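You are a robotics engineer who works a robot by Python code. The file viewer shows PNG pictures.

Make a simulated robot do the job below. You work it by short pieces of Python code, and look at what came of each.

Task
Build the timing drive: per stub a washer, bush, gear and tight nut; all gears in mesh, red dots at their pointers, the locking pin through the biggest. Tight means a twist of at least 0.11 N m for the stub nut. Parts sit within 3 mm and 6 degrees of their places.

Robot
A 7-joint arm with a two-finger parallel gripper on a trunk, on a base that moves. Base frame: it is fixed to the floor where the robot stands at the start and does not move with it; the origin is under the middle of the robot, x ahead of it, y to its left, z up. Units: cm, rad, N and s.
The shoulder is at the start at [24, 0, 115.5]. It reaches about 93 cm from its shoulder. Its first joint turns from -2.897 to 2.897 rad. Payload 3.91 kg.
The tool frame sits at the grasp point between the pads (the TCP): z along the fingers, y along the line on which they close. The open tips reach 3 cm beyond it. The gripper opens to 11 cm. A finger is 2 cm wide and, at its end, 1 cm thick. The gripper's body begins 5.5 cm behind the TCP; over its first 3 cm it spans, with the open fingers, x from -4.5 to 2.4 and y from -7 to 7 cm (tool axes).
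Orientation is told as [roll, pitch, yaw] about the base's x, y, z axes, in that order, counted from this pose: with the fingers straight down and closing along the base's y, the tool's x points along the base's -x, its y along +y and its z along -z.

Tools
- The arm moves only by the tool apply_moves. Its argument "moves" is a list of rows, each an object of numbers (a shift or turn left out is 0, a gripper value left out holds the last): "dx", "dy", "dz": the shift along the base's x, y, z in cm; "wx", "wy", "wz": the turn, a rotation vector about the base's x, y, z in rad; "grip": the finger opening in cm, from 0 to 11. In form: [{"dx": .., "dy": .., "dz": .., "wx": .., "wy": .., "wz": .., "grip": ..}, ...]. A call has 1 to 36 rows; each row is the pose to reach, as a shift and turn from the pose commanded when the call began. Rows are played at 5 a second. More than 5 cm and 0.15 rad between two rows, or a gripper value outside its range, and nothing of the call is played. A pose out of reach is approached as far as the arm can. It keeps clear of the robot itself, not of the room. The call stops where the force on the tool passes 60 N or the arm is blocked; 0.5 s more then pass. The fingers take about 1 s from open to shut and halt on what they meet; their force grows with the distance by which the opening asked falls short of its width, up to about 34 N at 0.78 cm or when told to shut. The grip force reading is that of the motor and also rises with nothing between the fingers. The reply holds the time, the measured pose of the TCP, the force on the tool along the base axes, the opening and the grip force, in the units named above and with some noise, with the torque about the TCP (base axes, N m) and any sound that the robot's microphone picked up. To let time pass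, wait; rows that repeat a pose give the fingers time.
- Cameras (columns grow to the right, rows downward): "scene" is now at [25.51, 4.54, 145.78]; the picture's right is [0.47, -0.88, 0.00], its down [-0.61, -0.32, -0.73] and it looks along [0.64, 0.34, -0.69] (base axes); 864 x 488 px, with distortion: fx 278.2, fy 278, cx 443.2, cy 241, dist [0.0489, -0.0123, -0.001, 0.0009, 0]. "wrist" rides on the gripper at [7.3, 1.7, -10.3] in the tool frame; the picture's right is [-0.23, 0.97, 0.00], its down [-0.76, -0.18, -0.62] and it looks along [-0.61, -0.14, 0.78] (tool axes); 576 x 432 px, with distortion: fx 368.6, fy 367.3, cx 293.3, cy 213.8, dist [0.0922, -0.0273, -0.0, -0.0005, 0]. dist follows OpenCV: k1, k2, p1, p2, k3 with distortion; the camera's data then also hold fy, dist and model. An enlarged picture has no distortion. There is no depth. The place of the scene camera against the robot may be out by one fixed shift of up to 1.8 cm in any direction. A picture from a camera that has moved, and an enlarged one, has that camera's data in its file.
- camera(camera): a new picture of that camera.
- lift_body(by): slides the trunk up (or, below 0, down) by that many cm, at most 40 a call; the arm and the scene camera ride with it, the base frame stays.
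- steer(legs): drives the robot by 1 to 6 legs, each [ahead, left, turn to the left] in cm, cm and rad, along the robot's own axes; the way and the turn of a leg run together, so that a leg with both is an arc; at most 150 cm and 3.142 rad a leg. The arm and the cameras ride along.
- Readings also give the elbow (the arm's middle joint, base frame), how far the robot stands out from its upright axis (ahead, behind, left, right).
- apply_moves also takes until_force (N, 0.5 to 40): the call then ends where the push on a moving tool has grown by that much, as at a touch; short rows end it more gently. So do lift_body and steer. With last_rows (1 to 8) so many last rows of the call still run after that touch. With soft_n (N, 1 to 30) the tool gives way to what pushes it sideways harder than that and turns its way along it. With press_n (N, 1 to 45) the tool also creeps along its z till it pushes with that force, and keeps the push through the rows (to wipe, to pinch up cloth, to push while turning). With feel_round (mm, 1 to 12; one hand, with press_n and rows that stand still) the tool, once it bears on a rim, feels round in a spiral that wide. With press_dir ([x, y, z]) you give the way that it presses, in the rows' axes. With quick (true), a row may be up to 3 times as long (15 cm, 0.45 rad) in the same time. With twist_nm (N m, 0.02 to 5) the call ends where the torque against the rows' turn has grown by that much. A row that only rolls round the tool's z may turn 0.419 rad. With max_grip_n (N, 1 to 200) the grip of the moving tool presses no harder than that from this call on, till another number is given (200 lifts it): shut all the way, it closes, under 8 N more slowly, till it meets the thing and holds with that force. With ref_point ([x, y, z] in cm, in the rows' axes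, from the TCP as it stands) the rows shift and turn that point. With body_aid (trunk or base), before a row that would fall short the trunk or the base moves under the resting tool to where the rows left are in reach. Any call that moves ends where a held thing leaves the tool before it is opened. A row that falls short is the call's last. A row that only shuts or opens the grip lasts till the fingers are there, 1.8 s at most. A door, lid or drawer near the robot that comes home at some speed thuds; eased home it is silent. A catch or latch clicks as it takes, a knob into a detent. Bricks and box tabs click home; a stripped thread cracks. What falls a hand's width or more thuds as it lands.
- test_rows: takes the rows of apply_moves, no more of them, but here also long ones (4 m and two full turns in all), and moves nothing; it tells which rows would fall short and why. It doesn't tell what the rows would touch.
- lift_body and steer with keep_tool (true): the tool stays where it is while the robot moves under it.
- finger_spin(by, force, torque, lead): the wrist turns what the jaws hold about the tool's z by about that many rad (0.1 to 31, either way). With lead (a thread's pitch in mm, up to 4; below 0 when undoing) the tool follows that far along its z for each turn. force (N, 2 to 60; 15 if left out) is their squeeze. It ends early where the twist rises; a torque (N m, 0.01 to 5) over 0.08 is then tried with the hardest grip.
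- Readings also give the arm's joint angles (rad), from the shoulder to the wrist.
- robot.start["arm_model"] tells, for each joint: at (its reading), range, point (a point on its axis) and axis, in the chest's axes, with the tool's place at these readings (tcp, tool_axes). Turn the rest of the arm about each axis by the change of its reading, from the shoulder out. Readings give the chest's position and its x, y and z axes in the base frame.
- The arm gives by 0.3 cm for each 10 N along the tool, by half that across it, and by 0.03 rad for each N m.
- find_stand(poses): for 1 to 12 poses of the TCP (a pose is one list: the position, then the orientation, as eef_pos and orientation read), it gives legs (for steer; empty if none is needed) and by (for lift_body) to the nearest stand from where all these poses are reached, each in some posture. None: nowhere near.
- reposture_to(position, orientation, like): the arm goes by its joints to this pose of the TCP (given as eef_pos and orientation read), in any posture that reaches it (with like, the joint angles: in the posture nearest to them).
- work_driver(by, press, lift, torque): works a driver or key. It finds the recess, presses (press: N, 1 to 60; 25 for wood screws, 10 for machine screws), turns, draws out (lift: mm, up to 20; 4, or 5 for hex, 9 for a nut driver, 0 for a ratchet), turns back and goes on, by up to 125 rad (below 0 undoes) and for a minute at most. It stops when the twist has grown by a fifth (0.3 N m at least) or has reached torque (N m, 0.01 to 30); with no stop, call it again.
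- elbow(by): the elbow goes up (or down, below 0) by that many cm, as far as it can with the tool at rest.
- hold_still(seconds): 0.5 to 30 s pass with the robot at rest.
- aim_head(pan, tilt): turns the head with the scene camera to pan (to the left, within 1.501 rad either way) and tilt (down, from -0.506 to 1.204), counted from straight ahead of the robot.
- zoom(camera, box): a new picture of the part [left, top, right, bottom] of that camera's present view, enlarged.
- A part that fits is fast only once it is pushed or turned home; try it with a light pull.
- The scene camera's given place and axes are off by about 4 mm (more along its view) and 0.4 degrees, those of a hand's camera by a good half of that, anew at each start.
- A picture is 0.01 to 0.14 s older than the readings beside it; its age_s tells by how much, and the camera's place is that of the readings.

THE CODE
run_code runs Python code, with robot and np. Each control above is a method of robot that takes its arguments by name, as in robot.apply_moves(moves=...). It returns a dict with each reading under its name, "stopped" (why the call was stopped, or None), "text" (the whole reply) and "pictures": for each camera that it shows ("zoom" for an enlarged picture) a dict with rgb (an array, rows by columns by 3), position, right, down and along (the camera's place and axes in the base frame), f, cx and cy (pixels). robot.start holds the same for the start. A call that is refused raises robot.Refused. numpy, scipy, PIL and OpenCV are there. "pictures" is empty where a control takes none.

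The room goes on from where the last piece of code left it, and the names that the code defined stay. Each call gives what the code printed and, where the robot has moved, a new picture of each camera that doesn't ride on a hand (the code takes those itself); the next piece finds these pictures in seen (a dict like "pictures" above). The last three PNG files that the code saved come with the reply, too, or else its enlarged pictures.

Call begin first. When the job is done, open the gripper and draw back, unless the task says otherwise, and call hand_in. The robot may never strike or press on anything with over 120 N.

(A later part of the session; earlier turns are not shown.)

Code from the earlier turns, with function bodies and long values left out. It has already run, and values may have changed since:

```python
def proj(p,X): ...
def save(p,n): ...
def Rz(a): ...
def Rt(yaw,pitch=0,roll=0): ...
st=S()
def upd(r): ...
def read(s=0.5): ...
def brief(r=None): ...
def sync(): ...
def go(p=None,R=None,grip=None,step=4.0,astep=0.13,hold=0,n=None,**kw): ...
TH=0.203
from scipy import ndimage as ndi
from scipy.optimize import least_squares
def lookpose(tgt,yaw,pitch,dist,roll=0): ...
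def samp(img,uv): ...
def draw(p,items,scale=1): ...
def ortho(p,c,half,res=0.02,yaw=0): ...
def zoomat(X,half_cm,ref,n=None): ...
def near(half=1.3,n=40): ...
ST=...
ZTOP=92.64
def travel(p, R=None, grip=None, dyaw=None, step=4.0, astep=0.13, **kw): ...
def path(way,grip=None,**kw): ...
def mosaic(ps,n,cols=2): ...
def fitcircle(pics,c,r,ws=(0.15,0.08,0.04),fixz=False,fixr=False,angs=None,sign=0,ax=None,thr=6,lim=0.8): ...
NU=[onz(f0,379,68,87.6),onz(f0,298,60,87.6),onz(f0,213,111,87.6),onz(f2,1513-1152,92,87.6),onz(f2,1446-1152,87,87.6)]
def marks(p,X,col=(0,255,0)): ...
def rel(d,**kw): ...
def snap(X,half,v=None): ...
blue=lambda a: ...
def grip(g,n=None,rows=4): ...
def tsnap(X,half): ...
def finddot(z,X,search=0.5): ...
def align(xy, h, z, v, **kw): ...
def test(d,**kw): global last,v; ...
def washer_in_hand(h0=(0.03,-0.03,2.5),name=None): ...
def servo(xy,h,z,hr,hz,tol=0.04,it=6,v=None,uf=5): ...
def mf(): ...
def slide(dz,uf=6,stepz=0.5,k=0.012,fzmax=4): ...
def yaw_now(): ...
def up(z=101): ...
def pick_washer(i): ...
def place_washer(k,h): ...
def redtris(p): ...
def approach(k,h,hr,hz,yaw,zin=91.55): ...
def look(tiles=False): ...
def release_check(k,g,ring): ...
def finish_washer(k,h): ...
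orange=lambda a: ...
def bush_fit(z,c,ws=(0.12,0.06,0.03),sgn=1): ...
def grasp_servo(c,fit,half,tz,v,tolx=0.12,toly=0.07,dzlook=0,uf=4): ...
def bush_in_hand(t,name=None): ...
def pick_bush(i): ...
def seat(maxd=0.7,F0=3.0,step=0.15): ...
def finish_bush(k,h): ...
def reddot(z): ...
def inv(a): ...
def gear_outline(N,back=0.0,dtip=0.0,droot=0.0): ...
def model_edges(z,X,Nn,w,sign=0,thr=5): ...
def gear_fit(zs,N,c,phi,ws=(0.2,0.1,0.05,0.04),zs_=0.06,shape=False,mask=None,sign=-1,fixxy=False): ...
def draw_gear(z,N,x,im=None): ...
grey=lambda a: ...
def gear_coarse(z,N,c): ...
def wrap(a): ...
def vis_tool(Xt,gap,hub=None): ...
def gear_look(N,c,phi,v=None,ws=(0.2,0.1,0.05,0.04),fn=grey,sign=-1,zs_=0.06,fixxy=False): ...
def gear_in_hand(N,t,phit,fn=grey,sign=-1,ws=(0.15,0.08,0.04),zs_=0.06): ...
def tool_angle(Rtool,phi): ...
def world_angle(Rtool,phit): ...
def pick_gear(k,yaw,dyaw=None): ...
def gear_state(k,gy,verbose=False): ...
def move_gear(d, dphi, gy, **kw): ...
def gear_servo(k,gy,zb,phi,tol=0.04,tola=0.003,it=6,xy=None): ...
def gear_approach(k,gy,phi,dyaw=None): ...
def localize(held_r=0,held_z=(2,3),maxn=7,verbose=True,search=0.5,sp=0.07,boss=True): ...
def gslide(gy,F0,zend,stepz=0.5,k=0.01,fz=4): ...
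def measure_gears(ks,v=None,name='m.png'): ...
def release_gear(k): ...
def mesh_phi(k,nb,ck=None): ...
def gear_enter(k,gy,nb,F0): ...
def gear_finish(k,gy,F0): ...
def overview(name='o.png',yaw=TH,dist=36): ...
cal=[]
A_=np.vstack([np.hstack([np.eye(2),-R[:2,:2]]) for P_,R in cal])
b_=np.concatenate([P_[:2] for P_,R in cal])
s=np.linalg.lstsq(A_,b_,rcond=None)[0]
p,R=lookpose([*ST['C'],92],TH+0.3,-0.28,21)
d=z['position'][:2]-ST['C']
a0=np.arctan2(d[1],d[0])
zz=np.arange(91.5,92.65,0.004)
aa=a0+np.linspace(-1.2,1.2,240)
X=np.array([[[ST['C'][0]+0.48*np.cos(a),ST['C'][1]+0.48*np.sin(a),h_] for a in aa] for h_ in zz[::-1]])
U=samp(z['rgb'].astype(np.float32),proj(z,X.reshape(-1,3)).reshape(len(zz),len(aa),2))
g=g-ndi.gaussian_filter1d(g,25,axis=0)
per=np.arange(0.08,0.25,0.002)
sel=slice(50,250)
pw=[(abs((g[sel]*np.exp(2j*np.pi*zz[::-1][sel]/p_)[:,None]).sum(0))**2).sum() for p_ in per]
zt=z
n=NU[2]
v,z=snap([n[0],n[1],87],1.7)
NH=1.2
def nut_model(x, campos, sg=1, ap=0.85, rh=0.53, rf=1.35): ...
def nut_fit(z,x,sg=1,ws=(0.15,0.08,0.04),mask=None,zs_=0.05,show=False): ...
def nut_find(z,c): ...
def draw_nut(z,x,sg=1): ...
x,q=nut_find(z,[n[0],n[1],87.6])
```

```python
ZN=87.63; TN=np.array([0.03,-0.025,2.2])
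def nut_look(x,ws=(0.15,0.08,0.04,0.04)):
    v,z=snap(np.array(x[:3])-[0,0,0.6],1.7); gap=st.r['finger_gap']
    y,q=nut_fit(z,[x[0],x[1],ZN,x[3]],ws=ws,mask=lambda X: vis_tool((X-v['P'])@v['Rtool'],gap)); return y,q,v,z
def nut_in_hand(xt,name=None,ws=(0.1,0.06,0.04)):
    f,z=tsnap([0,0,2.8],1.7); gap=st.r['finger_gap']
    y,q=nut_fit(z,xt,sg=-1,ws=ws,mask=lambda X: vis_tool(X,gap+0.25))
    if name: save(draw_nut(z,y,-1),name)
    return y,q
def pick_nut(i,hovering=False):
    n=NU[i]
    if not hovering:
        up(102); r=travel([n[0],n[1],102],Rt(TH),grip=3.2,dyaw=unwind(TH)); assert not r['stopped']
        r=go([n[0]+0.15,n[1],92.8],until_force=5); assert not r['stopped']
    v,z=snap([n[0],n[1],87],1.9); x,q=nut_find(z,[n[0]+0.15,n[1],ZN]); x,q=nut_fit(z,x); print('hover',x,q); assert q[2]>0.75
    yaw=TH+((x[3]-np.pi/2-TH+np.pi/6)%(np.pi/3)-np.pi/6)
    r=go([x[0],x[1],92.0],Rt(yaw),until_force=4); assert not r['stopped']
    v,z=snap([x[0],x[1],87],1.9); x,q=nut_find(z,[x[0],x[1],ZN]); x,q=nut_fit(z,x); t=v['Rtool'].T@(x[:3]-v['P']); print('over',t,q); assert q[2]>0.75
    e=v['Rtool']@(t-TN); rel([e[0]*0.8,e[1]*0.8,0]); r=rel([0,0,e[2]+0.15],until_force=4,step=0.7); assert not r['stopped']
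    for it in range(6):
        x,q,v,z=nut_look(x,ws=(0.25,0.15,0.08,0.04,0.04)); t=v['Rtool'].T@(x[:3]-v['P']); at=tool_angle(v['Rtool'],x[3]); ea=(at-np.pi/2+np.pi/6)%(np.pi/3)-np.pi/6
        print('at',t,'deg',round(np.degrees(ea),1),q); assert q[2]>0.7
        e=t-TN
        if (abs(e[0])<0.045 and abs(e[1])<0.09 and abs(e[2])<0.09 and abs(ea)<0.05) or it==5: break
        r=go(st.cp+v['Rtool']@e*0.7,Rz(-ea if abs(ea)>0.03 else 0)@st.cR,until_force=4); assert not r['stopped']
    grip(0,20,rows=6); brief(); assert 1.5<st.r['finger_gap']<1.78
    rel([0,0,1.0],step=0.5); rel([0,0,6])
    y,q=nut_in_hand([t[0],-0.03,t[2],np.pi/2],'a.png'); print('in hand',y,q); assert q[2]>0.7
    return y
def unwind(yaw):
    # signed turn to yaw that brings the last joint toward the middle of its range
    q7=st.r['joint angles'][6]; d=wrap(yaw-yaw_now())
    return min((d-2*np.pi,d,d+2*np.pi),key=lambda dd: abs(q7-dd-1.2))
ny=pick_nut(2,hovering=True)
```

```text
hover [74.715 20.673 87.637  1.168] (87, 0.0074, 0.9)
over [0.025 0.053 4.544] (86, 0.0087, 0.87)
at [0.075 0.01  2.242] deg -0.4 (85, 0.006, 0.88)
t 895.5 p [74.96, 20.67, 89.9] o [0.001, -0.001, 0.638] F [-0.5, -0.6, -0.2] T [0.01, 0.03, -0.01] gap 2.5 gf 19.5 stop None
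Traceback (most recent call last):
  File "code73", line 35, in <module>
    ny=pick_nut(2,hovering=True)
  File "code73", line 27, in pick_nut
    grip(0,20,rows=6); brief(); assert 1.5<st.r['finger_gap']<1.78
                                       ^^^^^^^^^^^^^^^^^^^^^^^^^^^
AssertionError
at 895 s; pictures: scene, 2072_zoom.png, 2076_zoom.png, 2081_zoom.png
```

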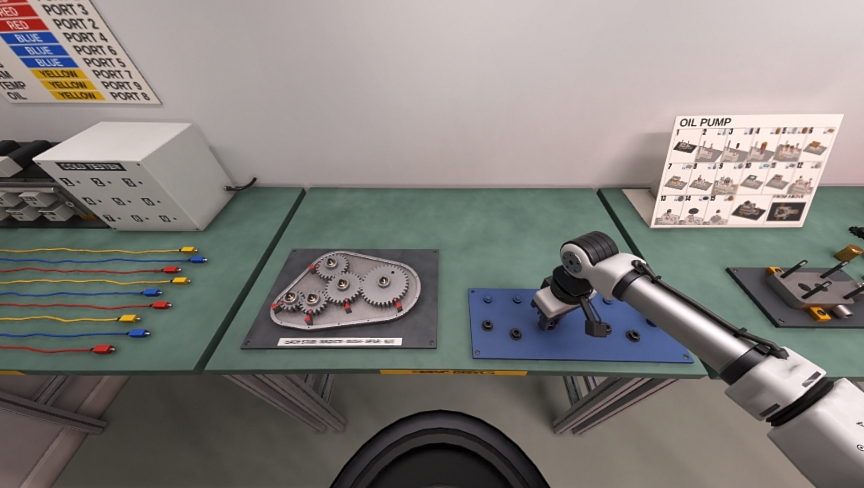

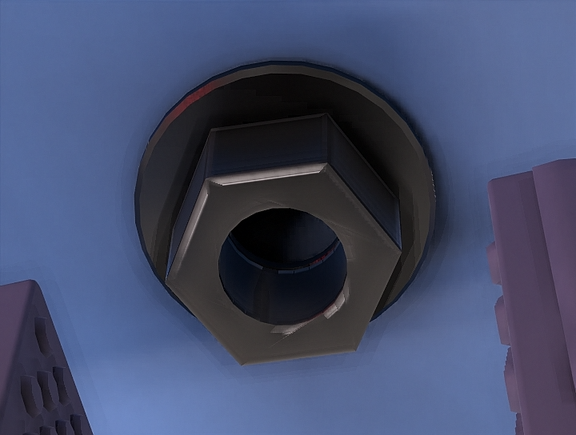

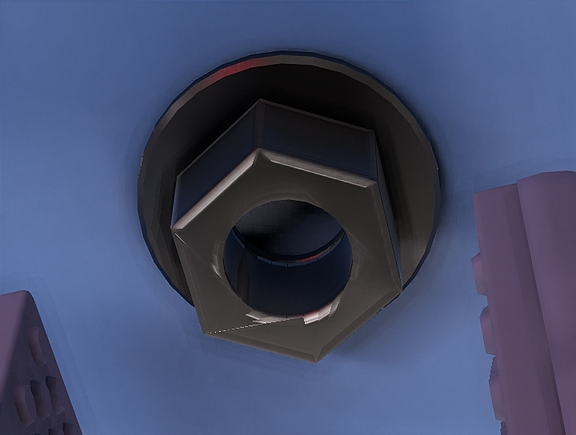

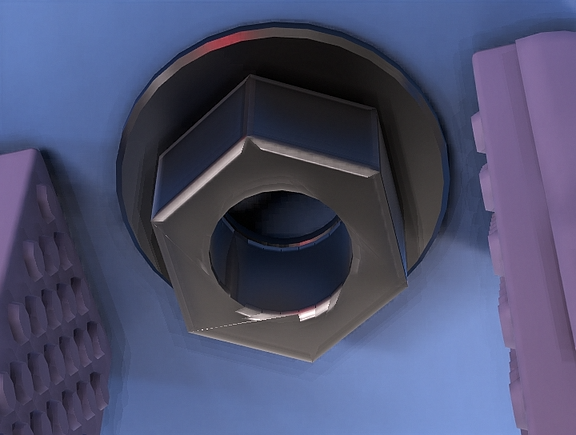

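```python
f,z1=tsnap([0,0,2.8],1.9)
grip(3.2); rel([0,0,0.22])
x=np.array([74.72,20.67,ZN,0.12]); x,q,v,z=nut_look(x,ws=(0.25,0.15,0.08,0.04,0.04)); t=v['Rtool'].T@(x[:3]-v['P']); print(x,t,q)
mosaic([z1,draw_nut(z,x)],'m.png')
```

```text
[74.882 20.586 87.638  0.097] [ 0.059 -0.054  2.498] (86, 0.0075, 0.9)
at 898 s; pictures: scene, m.png
```

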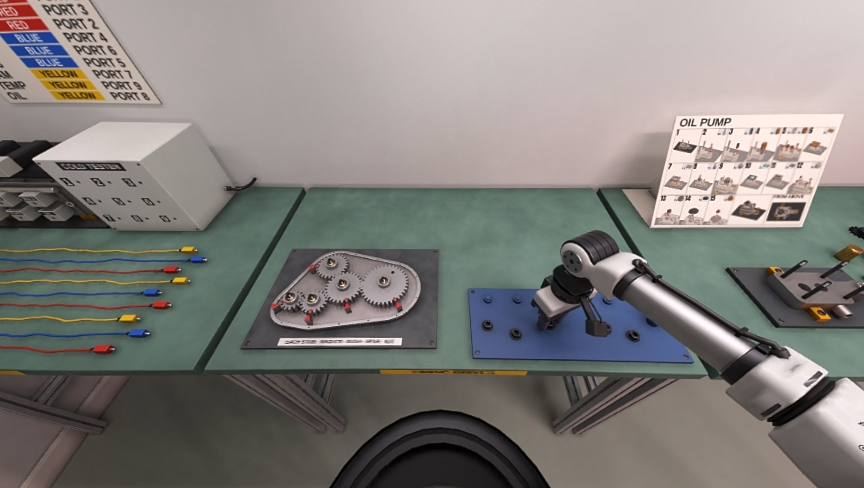

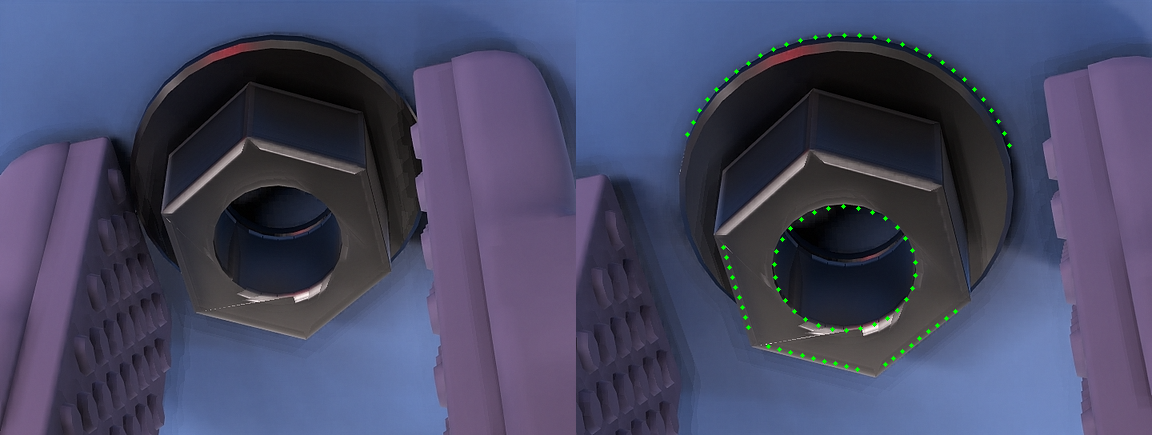

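```python
grip(0,20,rows=6); brief(); assert 1.5<st.r['finger_gap']<1.78
rel([0,0,1.0],step=0.5); rel([0,0,6])
ny,q=nut_in_hand([t[0],-0.03,t[2],np.pi/2],'a.png'); print('in hand',ny,q)
TN=np.array([0.03,-0.025,2.45])
```

```text
t 900.5 p [74.9, 20.66, 90.14] o [0.001, -0.001, 0.638] F [0.0, -0.6, -0.6] T [0.0, -0.02, 0.01] gap 1.65 gf 19.3 stop None
in hand [ 0.052 -0.06   2.502  1.474] (52, 0.009, 0.85)
at 902 s; pictures: scene, a.png
```

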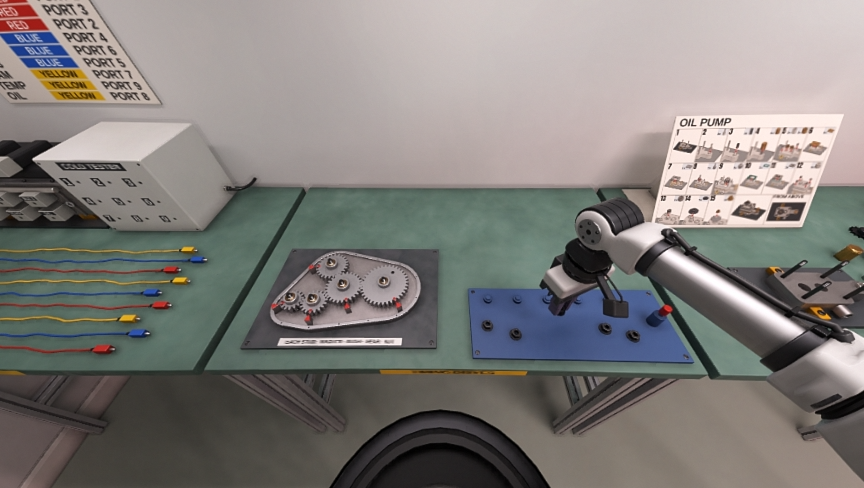

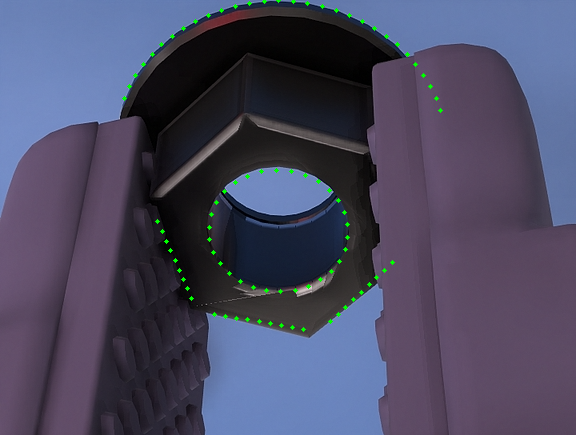

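```python
def nut_approach(k,ny,yaw=4.3):
    h=np.array([ny[0],ny[1],ny[2]+NH]); up(102); q7=st.r['joint angles'][6]
    d=wrap(yaw-yaw_now()); d=d+2*np.pi if d<0.5 else d
    r=travel([*ST[k],102],Rt(yaw),dyaw=d); assert not r['stopped']; print(r['joint angles'],r.get("joints allow a turn about the tool's z of"))
    r=go([*ST[k],ZTOP+1.0+h[2]],until_force=4); assert not r['stopped']
    v=localize(1.35,(2.3,3.8)); assert v['ok']
    align(ST[k],h,ZTOP+0.3,v,until_force=3,step=0.4)
    v=servo(ST[k],h,ZTOP+0.3,1.35,(2.3,3.8),tol=0.035,it=7)
    return v,h
v,h=nut_approach('B',ny)
save(draw(zoomat([*ST['B'],92.8],2.0,v['fc']),[([*ST['B'],91.53],0.945)]),'z.png')
print([k for k in st.r.keys()])
```

```text
[0.44, 1.649, -1.428, 1.953, 1.696, -1.679, -2.58] [5.76, -0.349]
loc thhhh of 6 rms 0.0028 dP [ 0.045  0.015 -0.031] dR [ 0.968  0.945 -0.632] P [72.756 67.964 97.279] tilt [ 0.068 -3.578]
align d [ 0.258 -0.016 -0.636]
  servo e [ 0.003 -0.009  0.082]
['stopped', 'text', 'time_s', 'eef_pos', 'orientation', 'ft_force', 'mean force', 'ft_torque', 'finger_gap', 'gripper_force', 'joint angles', 'elbow', 'trunk travel left (down, up)', 'robot x, y, heading', 'stands out', 'chest position', 'chest axes', 'head pan, tilt', 'pictures']
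at 914 s; pictures: scene, z.png
```

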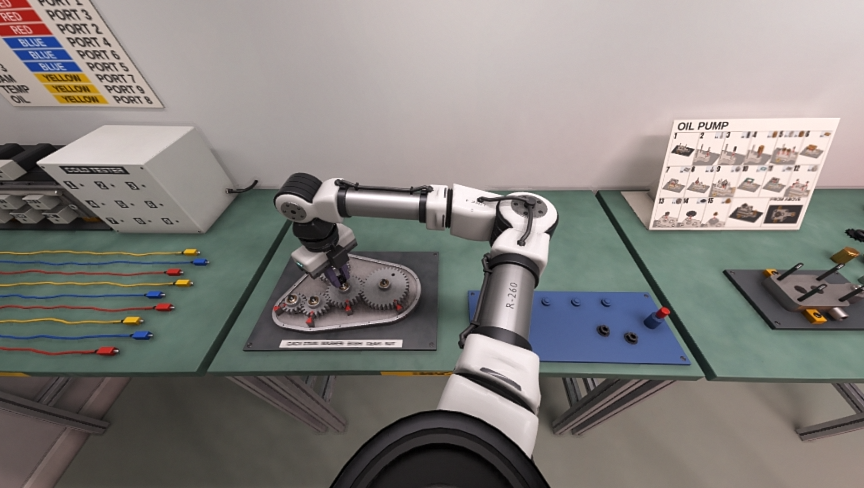

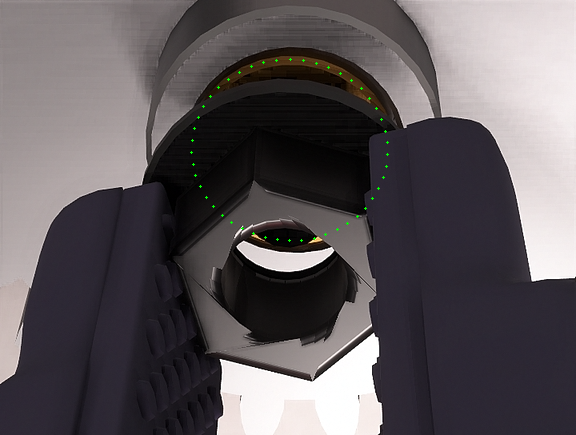

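```python
def nut_state(k,h,tag=''):
    v=localize(1.35,(2.3,3.8),verbose=False,maxn=5); b=v['P']+v['Rtool']@h
    print(tag,'bottom',b-[*ST[k],0],'F',st.r['mean force'],'T',st.r['ft_torque'],'gap',st.r['finger_gap'],v['nf']); return v,b
for i in range(9):
    r=rel([0,0,-0.12],until_force=5,step=0.1); v,b=nut_state('B',h)
    if st.r['mean force'][2]>2.5 or r['stopped']: break
print(nut_in_hand(ny,'a.png'))
```

```text
bottom [-0.001  0.008 92.862] F [-0.1, -0.07, -0.04] T [0.02, 0.0, -0.02] gap 1.65 thhh
 bottom [-0.003  0.005 92.638] F [0.09, -0.18, -0.55] T [0.0, -0.01, -0.01] gap 1.65 thh
 bottom [ 0.     0.006 92.645] F [-0.12, -0.08, 0.07] T [0.01, 0.03, 0.02] gap 1.65 thh
 bottom [ 0.103  0.024 92.534] F [0.09, -0.18, -0.39] T [0.02, 0.03, 0.0] gap 1.65 thh
 bottom [ 0.119 -0.074 92.422] F [-0.34, 0.57, -0.04] T [0.0, -0.02, -0.01] gap 1.65 thhh
 bottom [-0.03  -0.013 92.335] F [-0.32, -1.12, 0.54] T [-0.02, 0.0, 0.0] gap 1.65 thh
 bottom [-0.062 -0.03  92.294] F [-1.32, -0.96, 1.48] T [-0.02, 0.03, 0.04] gap 1.65 th
 bottom [-0.052 -0.068 92.255] F [-2.76, -1.48, 3.67] T [-0.06, 0.11, -0.02] gap 1.65 th
(array([ 0.048, -0.065,  2.496,  1.476]), (45, 0.013, 0.67))
at 924 s; pictures: scene, a.png
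```

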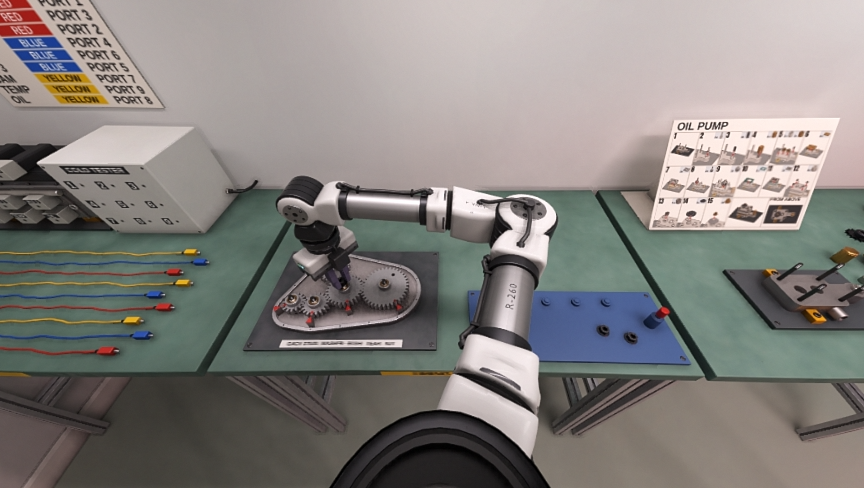

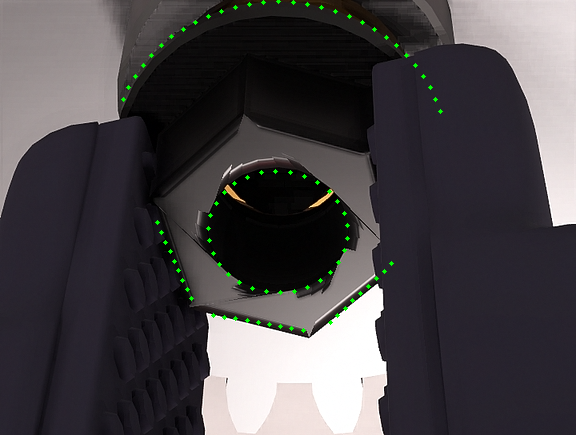

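```python
def turn(ang,press=4,twist=0.1,per=0.15,**kw):
    n=int(np.ceil(abs(ang)/per)); rows=[dict(wz=float(-ang*(i+1)/n)) for i in range(n)]
    if press: kw['press_n']=press
    if twist: kw['twist_nm']=twist
    r=upd(robot.apply_moves(moves=rows,**kw)); sync(); return r
rel([-0.03,-0.02,0])
for i in range(3):
    r=turn(1.75); print(r['stopped'],r['ft_force'],r['ft_torque'],r['joint angles'][6]); v,b=nut_state('B',h)
    if r['stopped']: print(r['text']); break
print(nut_in_hand(ny,'a.png'))
```

```text
None [-4.5, 2.6, 1.7] [-0.07, 0.04, 0.01] -0.848
 bottom [-0.111  0.129 91.893] F [-4.82, 2.05, 2.04] T [0.06, 0.04, 0.01] gap 1.65 tthhh
None [2.5, 4.5, 3.9] [0.21, -0.14, 0.01] 0.895
 bottom [ 0.151  0.078 91.855] F [2.29, 5.37, 4.27] T [0.15, -0.17, 0.02] gap 1.65 hhh
None [2.2, -3.4, 5.8] [-0.04, -0.05, 0.06] 2.616
 bottom [ 0.058 -0.157 91.794] F [2.27, -2.84, 4.37] T [0.0, -0.02, 0.01] gap 1.65 thhhh
(array([ 0.022, -0.067,  2.5  ,  1.467]), (53, 0.0088, 0.87))
at 934 s; pictures: scene, a.png
```

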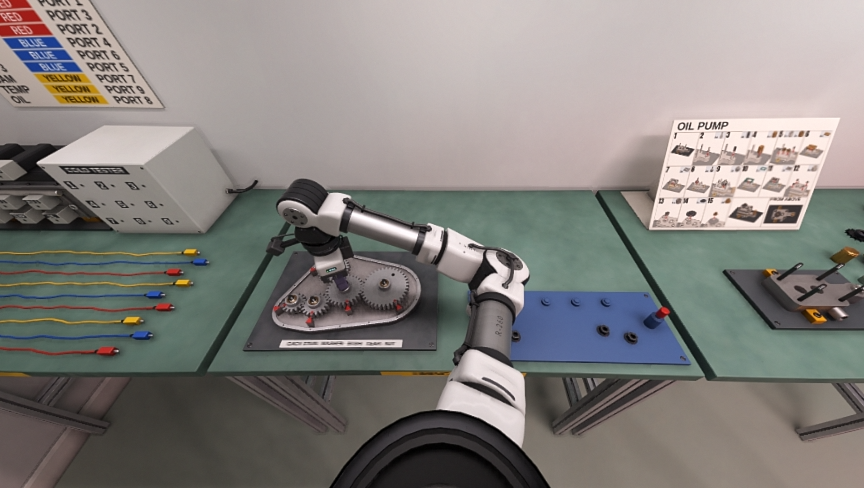

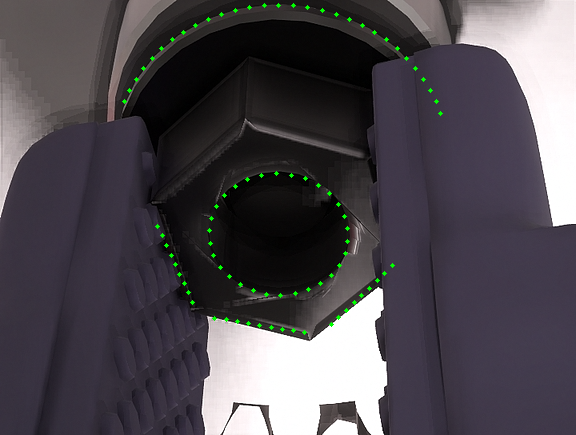

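```python
rel([0.03,-0.04,0.12]); print(mf())
rel([0,0,0.12],until_force=5); print(mf()); v,b=nut_state('B',h)
rel([0,0,-0.1]); grip(3.0); 
NH=1.168; ZN=87.95; TN=np.array([0.035,-0.025,2.25]); NP=dict(ap=0.827,rh=0.516,rf=1.314)
_nm=nut_model
def nut_model(x,campos,sg=1): return _nm(x,campos,sg,**NP)
def nut_on_stub(k,ztop,ang=None,v=None,name=None):
    # nut centre is on the stub axis: find its height and angle
    v=v or localize(verbose=False,maxn=5); z=zoomat([*ST[k],ztop-0.5],1.7,v['fc']); gap=st.r['finger_gap']; o=z['position']; best=None
    mask=lambda X: vis_tool((X-v['P'])@v['Rtool'],gap+0.25)
    for dz in (0,-0.2,0.2):
        for a in (np.radians(np.arange(0,60,12)) if ang is None else [ang]):
            try: x,q=nut_fit(z,[*ST[k],ztop+dz,a],ws=(0.1,0.06,0.04,0.04),mask=mask,zs_=0.02)
            except Exception: continue
            if best is None or q[0]*q[2]>best[0]: best=(q[0]*q[2],x,q)
    _,x,q=best; d=x[:3]-o; s=((ST[k]-o[:2])@d[:2])/(d[:2]@d[:2]); c=o+s*d
    if name: save(draw_nut(z,x),name)
    return c,x[3]%(np.pi/3),q,v
c,a,q,v=nut_on_stub('B',93.3,name='a.png'); print(c-[*ST['B'],0],np.degrees(a),q,v['P'])
```

```text
[ 2.8  -2.55  0.17]
[ 2.59 -1.62 -0.08]
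 bottom [ 0.055 -0.159 91.793] F [2.1, -1.62, 0.1] T [-0.02, -0.07, -0.01] gap 1.65 thhhh
[-0.002 -0.001 93.316] 26.31821130164095 (81, 0.0063, 0.89) [73.103 67.861 95.498]
at 940 s; pictures: scene, a.png
```

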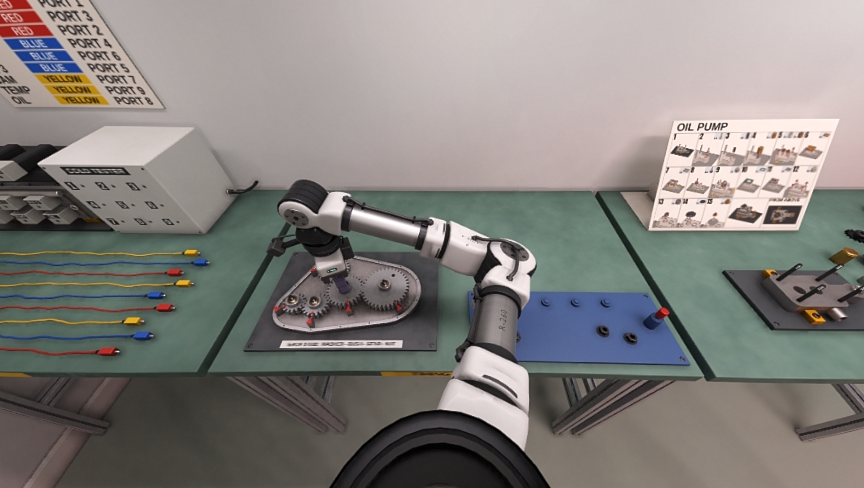

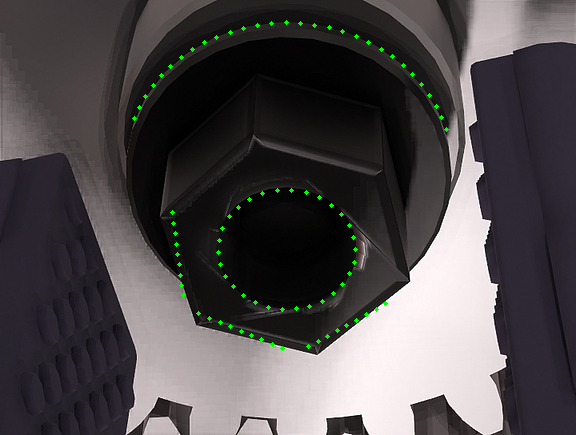

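```python
AX=np.array([0.036,-0.01,2.3])
def spin_setup(k,ztop,back):
    y=yaw_now()+back
    if back: path([(st.cp.copy(),Rz(back*(i+1)/24)@st.cR) for i in range(24)])
    go(st.cp,Rt(y))
    return servo(ST[k],AX,ztop,1.35,(2.0,3.6),tol=0.04,it=6)
v=spin_setup('B',93.316,np.pi); print(st.r['joint angles'],v['P'])
r=upd(robot.finger_spin(by=12,force=15,lead=1.5)); sync(); print(r['text'])
```

```text
servo e [-0.083  0.167  0.214]
  servo e [ 0.053 -0.008  0.01 ]
  servo e [-0.046 -0.033  0.014]
  servo e [-0.046 -0.031  0.012]
  servo e [-0.046 -0.031  0.012]
  servo e [-0.046 -0.031  0.012]
[0.447, 1.471, -1.506, 1.963, 1.504, -1.669, -0.483] [72.996 68.064 95.604]
time_s: 988.5
eef_pos: [73.04, 68.02, 95.36]
orientation: [-0.003, -0.011, -0.386]
ft_force: [-0.4, -0.3, -0.1]
mean force: [-0.03, -0.13, -0.04]
ft_torque: [-0.03, 0.01, -0.02]
finger_gap: 2.65
gripper_force: 0.0
joint angles: [0.379, 1.131, -1.262, 1.967, 1.243, -2.011, 2.028]
elbow: [72.14, 34.5, 101.9]
trunk travel left (down, up): [-67.7, 0.6]
robot x, y, heading: [15.52, 32.74, 0.201]
stands out: [68.5, 34.0, 34.0, 34.0]
chest position: [29.15, 35.32, 116.15]
chest axes: [[0.9802, 0.1981, 0.0], [-0.1981, 0.9802, 0.0], [0.0, 0.0, 1.0]]
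head pan, tilt: [0.002, 0.801]
fingers rolled: 12.008
strokes: 5
at 989 s; pictures: scene, 2268_zoom.png, 2269_zoom.png, 2270_zoom.png
```

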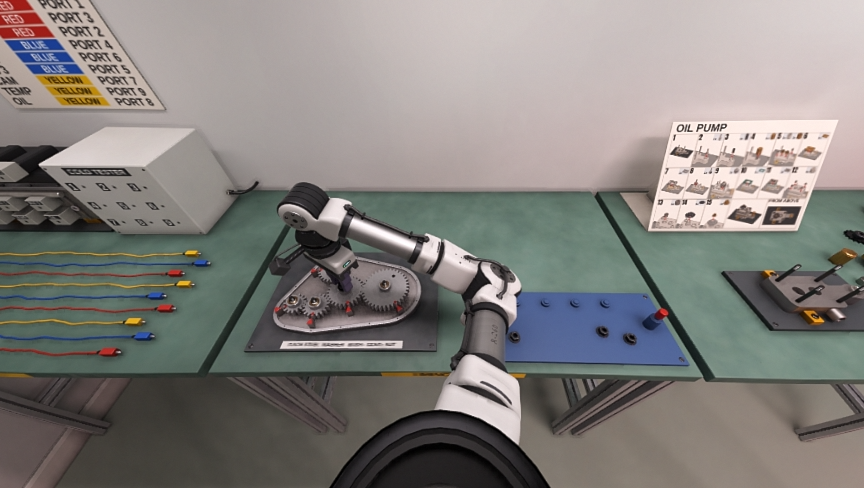

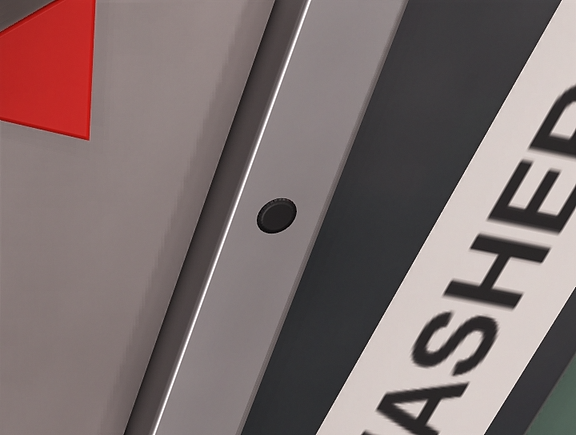

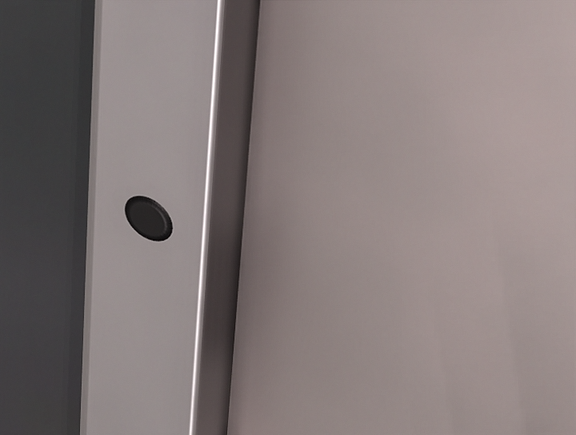

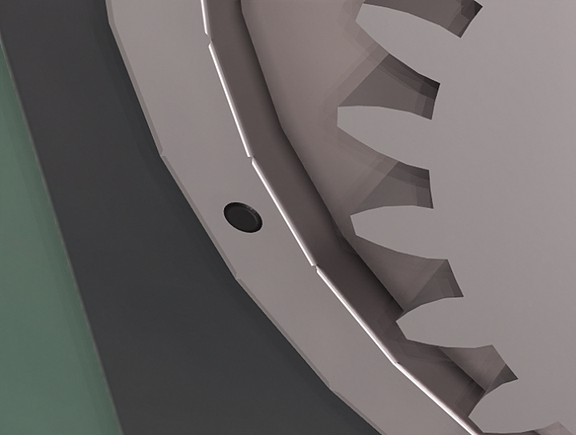

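```python
grip(3.4)
r=upd(robot.elbow(by=24)); sync(); print(r['elbow'],r['joint angles'],r['eef_pos'],r['orientation'],r['stopped'])
def nut_on_stub(k,ztop,ang=None,v=None,name=None):
    v=v or localize(verbose=False,maxn=5); z=zoomat([*ST[k],ztop-0.5],1.7,v['fc']); gap=st.r['finger_gap']; o=z['position']; best=None
    mask=lambda X: vis_tool((X-v['P'])@v['Rtool'],gap+0.25)
    for dz in (0,-0.15,0.15,0.3):
        for a in (np.radians(np.arange(0,60,5)) if ang is None else [ang]):
            try: x,q=nut_fit(z,[*ST[k],ztop+dz,a],ws=(0.07,0.04),mask=mask,zs_=0.02)
            except Exception: continue
            if best is None or q[0]*q[2]/(q[1]+0.01)>best[0]: best=(q[0]*q[2]/(q[1]+0.01),x,q)
    _,x,q=best; d=x[:3]-o; s=((ST[k]-o[:2])@d[:2])/(d[:2]@d[:2]); c=o+s*d
    if name: save(draw_nut(z,x),name)
    return c,x[3]%(np.pi/3),q,v
c,a,q,v=nut_on_stub('B',93.03,name='a.png'); print(c-[*ST['B'],0],np.degrees(a),q,v['P'],np.degrees(yaw_now()+np.pi/2)%60)
```

```text
[73.35, 33.17, 125.16] [0.417, 1.857, -1.772, 1.967, 1.758, -1.29, 2.08] [73.06, 68.01, 95.36] [-0.003, -0.011, -0.386] None
[-0.004 -0.005 93.064] 8.015514722437862 (76, 0.0052, 0.96) [72.999 68.026 95.334] 7.945426686746927
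at 992 s; pictures: scene, a.png
```

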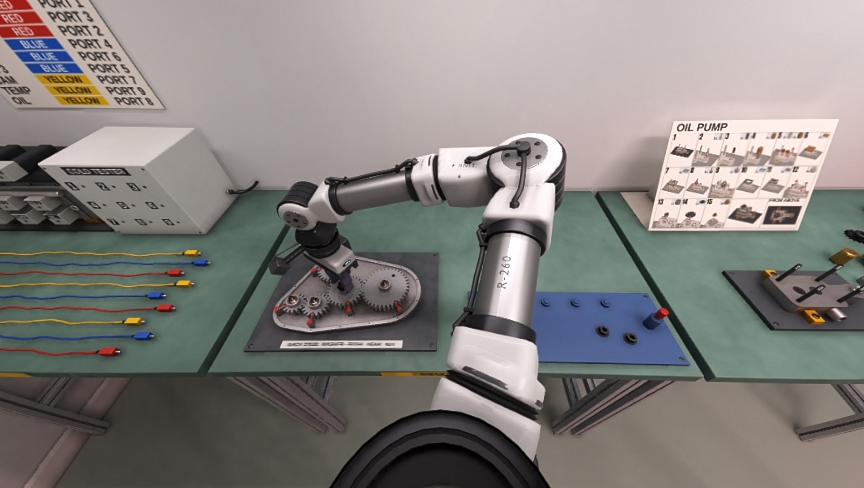

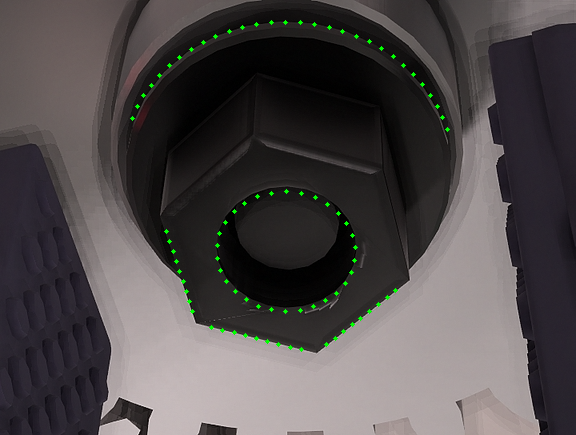

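```python
def elbow_up(zt=128):
    e=zt-st.r['elbow'][2]
    if e>4: upd(robot.elbow(by=float(e))); sync()
def spin(k,ztop,ang,by,torque=None):
    # ang: direction of a flat's normal; start with the last joint near -0.5
    q7=st.r['joint angles'][6]; y0=yaw_now(); want=y0+(q7+0.5); y=want+((ang-np.pi/2-want+np.pi/6)%(np.pi/3)-np.pi/6); back=y-y0
    grip(3.2); n=int(abs(back)/0.13)+1; path([(st.cp.copy(),Rz(back*(i+1)/n)@st.cR) for i in range(n)]); elbow_up(); go(st.cp,Rt(y))
    v=servo(ST[k],AX,ztop,1.35,(2.0,3.6),tol=0.06,it=4)
    kw={} if torque is None else dict(torque=torque)
    r=upd(robot.finger_spin(by=by,force=15,lead=1.5,**kw)); sync()
    print({a:b for a,b in r.items() if a in('stopped','fingers rolled','strokes','elbow','eef_pos','ft_torque','finger_gap')}); print(r['text'].split('head pan')[1])
    grip(3.4); elbow_up(); return r
r=spin('B',c[2],a,11,0.16)
c,a,q,v=nut_on_stub('B',92.8,name='a.png'); print(c-[*ST['B'],0],np.degrees(a),q,v['P'],np.degrees(yaw_now()+np.pi/2)%60)
```

```text
servo e [-0.087  0.028  0.052]
  servo e [-0.05  -0.035  0.076]
  servo e [ 0.048 -0.007  0.073]
{'stopped': 'the twist at the wrist rose to the torque asked for', 'eef_pos': [72.95, 68.05, 95.2], 'ft_torque': [0.02, 0.06, 0.01], 'finger_gap': 2.66, 'elbow': [74.1, 32.72, 109.21], 'fingers rolled': 8.221, 'strokes': 5}
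, tilt: [0.002, 0.801]
fingers rolled: 8.221
strokes: 5
stopped: the twist at the wrist rose to the torque asked for
[-0.003 -0.006 92.849] 23.76883304826419 (78, 0.0059, 0.96) [72.945 68.029 95.158] 23.65691709560224
at 1039 s; pictures: scene, a.png
```

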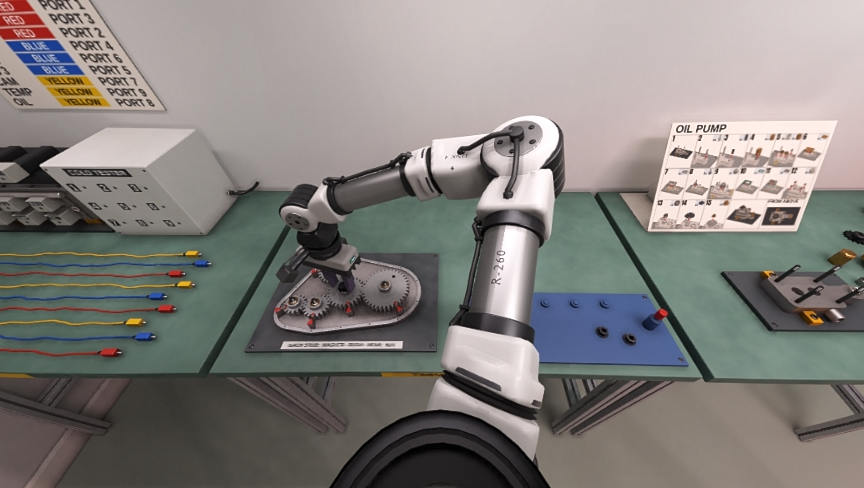

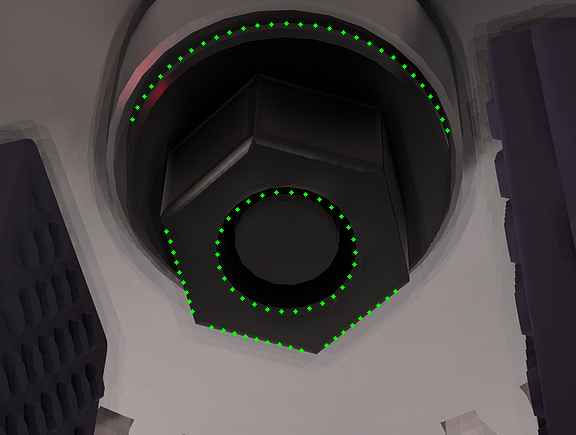

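```python
def wrench(n=8):
    T=[];F=[]
    for i in range(n):
        r=read(0.5); T.append(r['ft_torque']); F.append(r['mean force'])
    return np.mean(F,0),np.mean(T,0),np.std(np.array(T)[:,2])
print(wrench())
grip(0,200,rows=6); F,T0,s=wrench(); print('gripped',st.r['finger_gap'],F,T0,s,st.o)
for i in range(10):
    r=upd(robot.apply_moves(moves=[dict(wz=-0.02)])); F,T,s=wrench(6); print(i,st.o[2],F,T,round(s,3),st.r['finger_gap'],[l for l in r['text'].split('\n') if 'sound' in l])
    if T[2]>0.16: break
sync()
```

```text
(array([-0.   , -0.083, -0.094]), array([-0.008, -0.004,  0.002]), np.float64(0.015612494995995995))
gripped 1.6 [-0.034  0.146 -0.075] [-0.006 -0.018  0.001] 0.025708704751503917 [-0.003 -0.003 -0.11 ]
0 -0.128 [ 0.127 -0.27   0.075] [ 0.013 -0.005  0.048] 0.018 1.6 []
1 -0.15 [-0.362  2.855 -0.002] [-0.007  0.     0.075] 0.022 1.6 []
2 -0.165 [-0.653  3.253  0.035] [ 0.007 -0.01   0.078] 0.018 1.6 []
3 -0.188 [-0.553  3.302 -0.08 ] [ 0.015 -0.007  0.055] 0.014 1.6 []
4 -0.208 [-0.787  2.962 -0.027] [0.177 0.013 0.072] 0.04 1.6 []
5 -0.226 [-0.635  3.707  0.21 ] [0.007 0.03  0.062] 0.033 1.6 []
6 -0.247 [-0.2    0.595  0.053] [0.005 0.01  0.065] 0.028 1.6 []
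7 -0.262 [-0.032  0.022  0.147] [0.002 0.    0.067] 0.021 1.6 []
8 -0.287 [-2.85  -0.788  0.02 ] [ 0.015 -0.007  0.065] 0.031 1.6 []
9 -0.305 [-0.7    3.008 -0.088] [-0.01   0.005  0.08 ] 0.02 1.6 []
at 1084 s; pictures: scene
```

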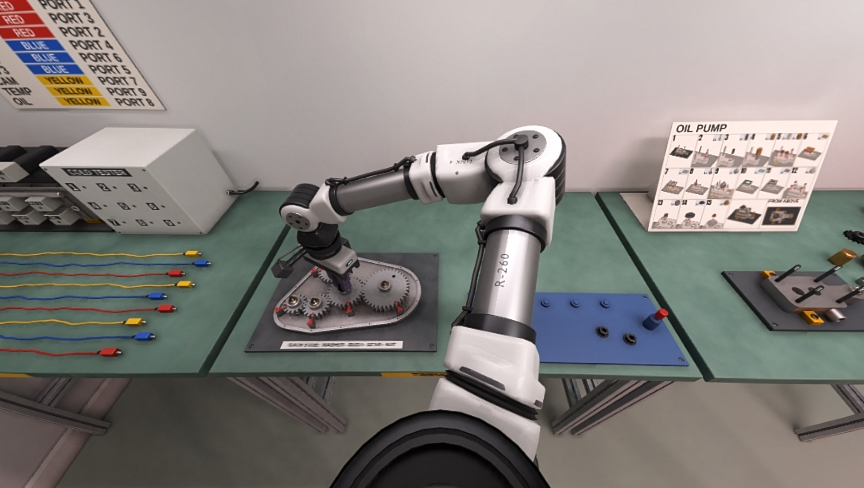

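```python
grip(3.4)
c,a,q,v=nut_on_stub('B',92.8,name='a.png'); print(c-[*ST['B'],0],np.degrees(a),q,v['P'],np.degrees(yaw_now()+np.pi/2)%60)
rel([0,0,6]); 
def sideview(k,yaw,name='s.png',zc=91.9,dist=27,pitch=-0.62,half=1.6):
    p,R=lookpose([*ST[k],zc],yaw,pitch,dist); print(p); assert p[2]>97.5
    go([p[0],p[1],max(p[2],st.cp[2],101)],R,grip=9); go(p,R,until_force=4)
    v=localize(verbose=False); z=zoomat([*ST[k],zc],half,v['fc']); 
    if name: save(z,name)
    return v,z
v,z=sideview('B',TH-0.1,dist=30)
d=z['position'][:2]-ST['B']; d/=np.linalg.norm(d)
mosaic([z,draw(z,[([*ST['B'],91.43],1.4),([*ST['B'],92.85],0.516),([*ST['B'],91.72],1.314)])],'s.png')
```

```text
[ 0.001  0.001 92.854] 12.927031170371123 (76, 0.008, 0.97) [72.973 67.932 95.16 ] 11.981638572474495
[ 58.719  67.817 102.192]
at 1090 s; pictures: scene, a.png, s.png
```

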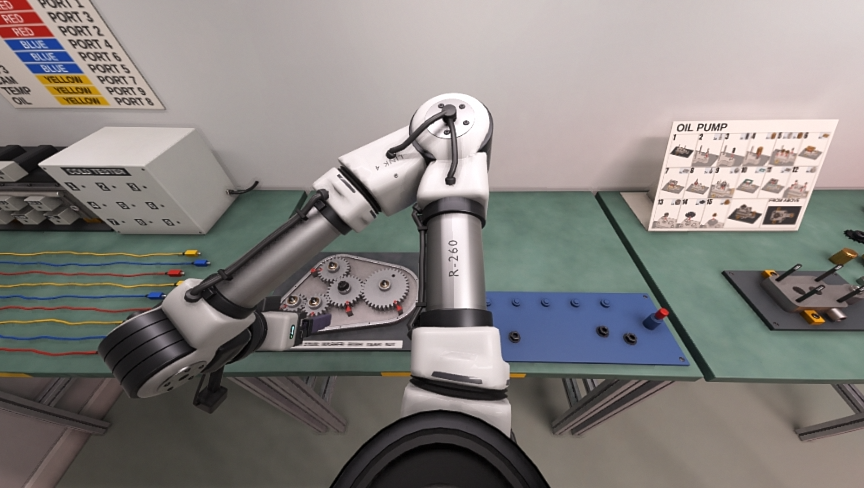

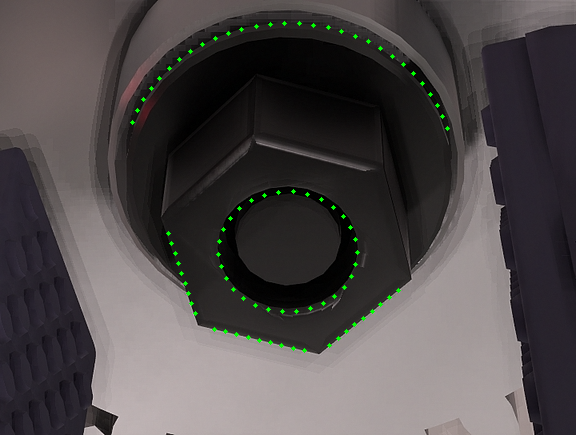

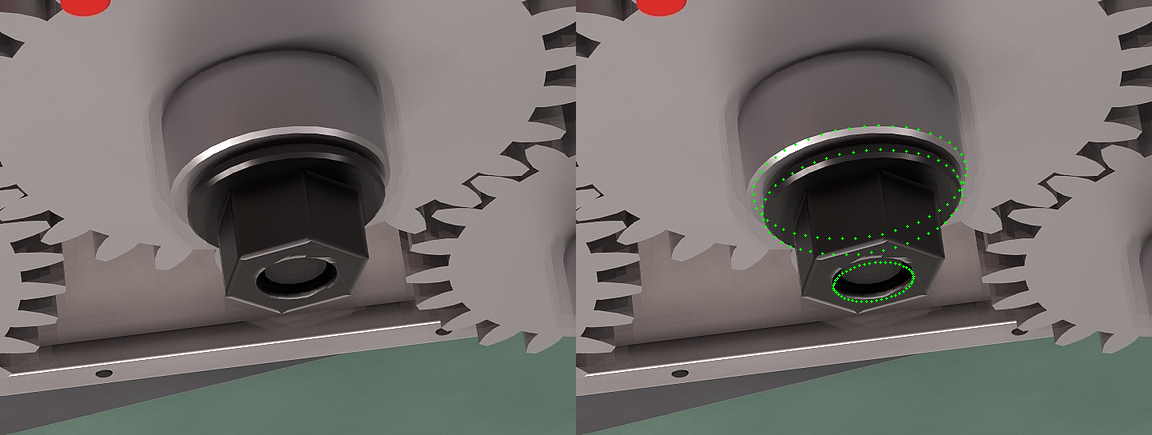

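```python
def over_nut(k,ztop,ang,q7want=-0.3):
    up(102); want=np.radians(115)+(-0.3-q7want); y=want+((ang-np.pi/2-want+np.pi/6)%(np.pi/3)-np.pi/6)
    r=travel([*ST[k],102],Rt(y),grip=3.3); assert not r['stopped']; elbow_up()
    r=go([*ST[k],ztop+4.0],until_force=4); assert not r['stopped']
    v=servo(ST[k],AX,ztop+1.4,1.35,(3.0,5.2),tol=0.1,it=2)
    r=rel([0,0,-1.4],until_force=4,step=0.5); assert not r['stopped']
    return servo(ST[k],AX,ztop,1.35,(2.0,3.6),tol=0.06,it=4)
go(st.cp+[0,0,4]); v=over_nut('B',92.85,a); print(st.r['joint angles'])
grip(0,200,rows=6); F,T0,s=wrench(6); print('gripped',st.r['finger_gap'],F,T0,s,st.o)
def sounds(r): return [l for l in r['text'].split('\n') if 'sound' in l or 'hear' in l]
for i in range(16):
    r=upd(robot.apply_moves(moves=[dict(wz=-0.05),dict(wz=-0.1)])); t1=r['ft_torque'][2]; sd=sounds(r); F,T,s=wrench(6); print(i,st.o[2],F,'Tz',t1,round(T[2],3),round(s,3),st.r['finger_gap'],sd)
    if T[2]>0.14: break
sync()
```

```text
servo e [ 0.011  0.076 -0.593]
  servo e [-0.133  0.048  0.038]
  servo e [-0.227 -0.069  0.006]
  servo e [-0.002 -0.027  0.005]
[0.433, 1.792, -1.735, 1.967, 1.719, -1.332, -0.094]
gripped 1.62 [-0.545 -0.167  0.01 ] [ 0.008  0.002 -0.01 ] 0.009999999999999998 [ 0.002 -0.006  1.791]
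0 1.695 [ 0.195 -0.09   2.703] Tz 0.21 0.057 0.02 1.62 []
1 1.598 [ 0.207 -0.172  2.917] Tz 0.23 0.072 0.021 1.62 []
2 1.494 [1.208 2.73  4.417] Tz 0.26 0.097 0.037 1.62 []
3 1.401 [1.423 2.708 2.088] Tz 0.29 0.078 0.018 1.63 []
4 1.296 [1.413 2.605 4.263] Tz 0.25 0.088 0.02 1.63 []
5 1.198 [1.692 2.242 4.368] Tz 0.35 0.102 0.03 1.63 []
6 1.097 [ 0.22  -0.613  4.757] Tz 0.35 0.115 0.022 1.63 []
7 0.997 [1.877 2.518 6.983] Tz 0.26 0.122 0.026 1.64 []
8 0.897 [2.273 0.17  4.76 ] Tz 0.4 0.117 0.05 1.64 []
9 0.8 [-0.387  2.485  4.465] Tz 0.42 0.148 0.03 1.64 []
at 1144 s; pictures: scene, 2475_zoom.png, 2476_zoom.png, 2477_zoom.png
```

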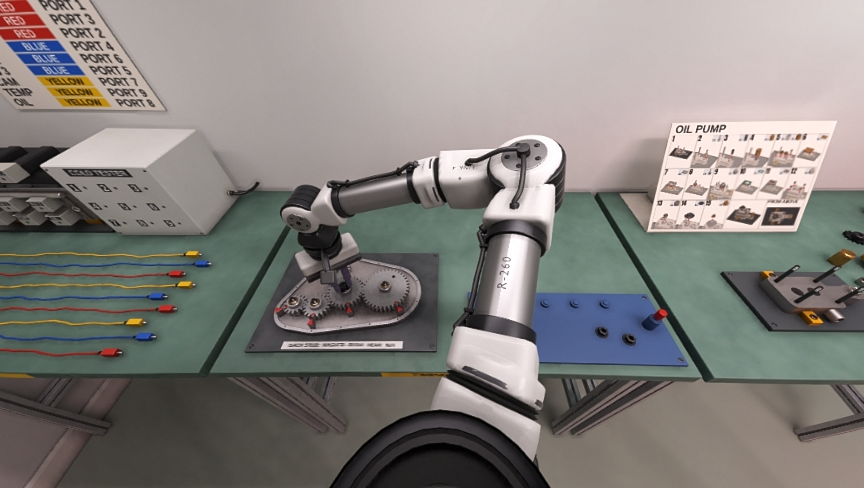

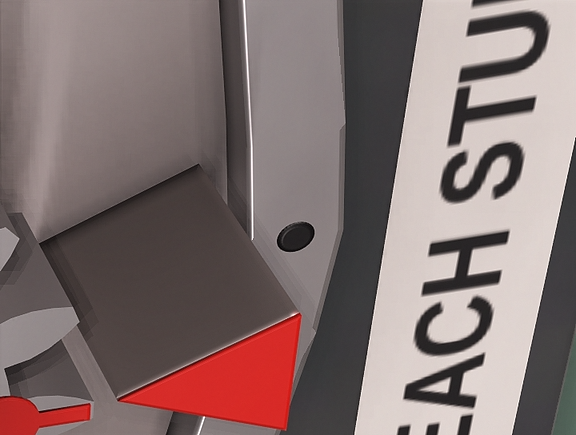

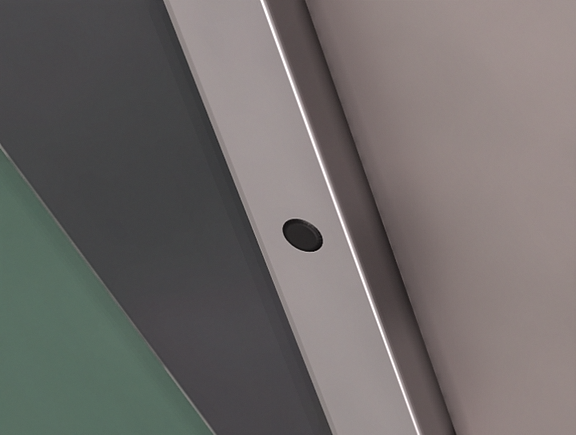

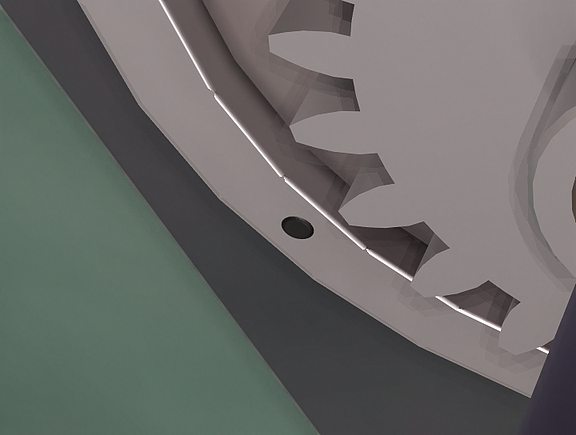

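```python
STD=set(st.r.keys())|{'mean force',"joints allow a turn about the tool's z of",'fingers rolled','strokes'}
_upd=upd
def upd(r):
    ex={k:v for k,v in r.items() if k not in STD}
    if ex: print('EXTRA',ex)
    return _upd(r)
Ts=[read(0.5)['ft_torque'][2] for i in range(16)]; print(Ts,np.mean(Ts))
grip(3.4); c,a,q,v=nut_on_stub('B',92.8,name='a.png'); print(c-[*ST['B'],0],np.degrees(a),q,np.degrees(yaw_now()+np.pi/2)%60)
rel([0,0,6]); v=overview()
```

```text
[0.12, 0.1, 0.09, 0.12, 0.11, 0.1, 0.11, 0.12, 0.11, 0.1, 0.12, 0.14, 0.12, 0.12, 0.15, 0.12] 0.11562499999999999
[ 0.004 -0.006 92.864] 18.277784355106434 (79, 0.0077, 0.84) 15.916798427239286
loc ttttthhhh of 16 rms 0.0053 dP [ 0.085 -0.005 -0.023] dR [-1.756  0.578  0.161] P [ 73.817  69.629 113.467] tilt [-403.203  -79.8  ]
A off [ 0.045 -0.008] z 90.244 deg 0.95 (317, 0.0031, 0.98)
B off [ 0.024 -0.036] z 90.235 deg -1.26 (280, 0.0028, 0.97)
C off [ 0.028 -0.056] z 90.228 deg 0.62 (246, 0.0031, 0.96)
D off [-0.009  0.013] z 90.223 deg 0.29 (196, 0.0018, 0.99)
E off [-0.044  0.033] z 90.221 deg 0.26 (156, 0.0019, 1.0)
at 1157 s; pictures: scene, a.png, o.png
```

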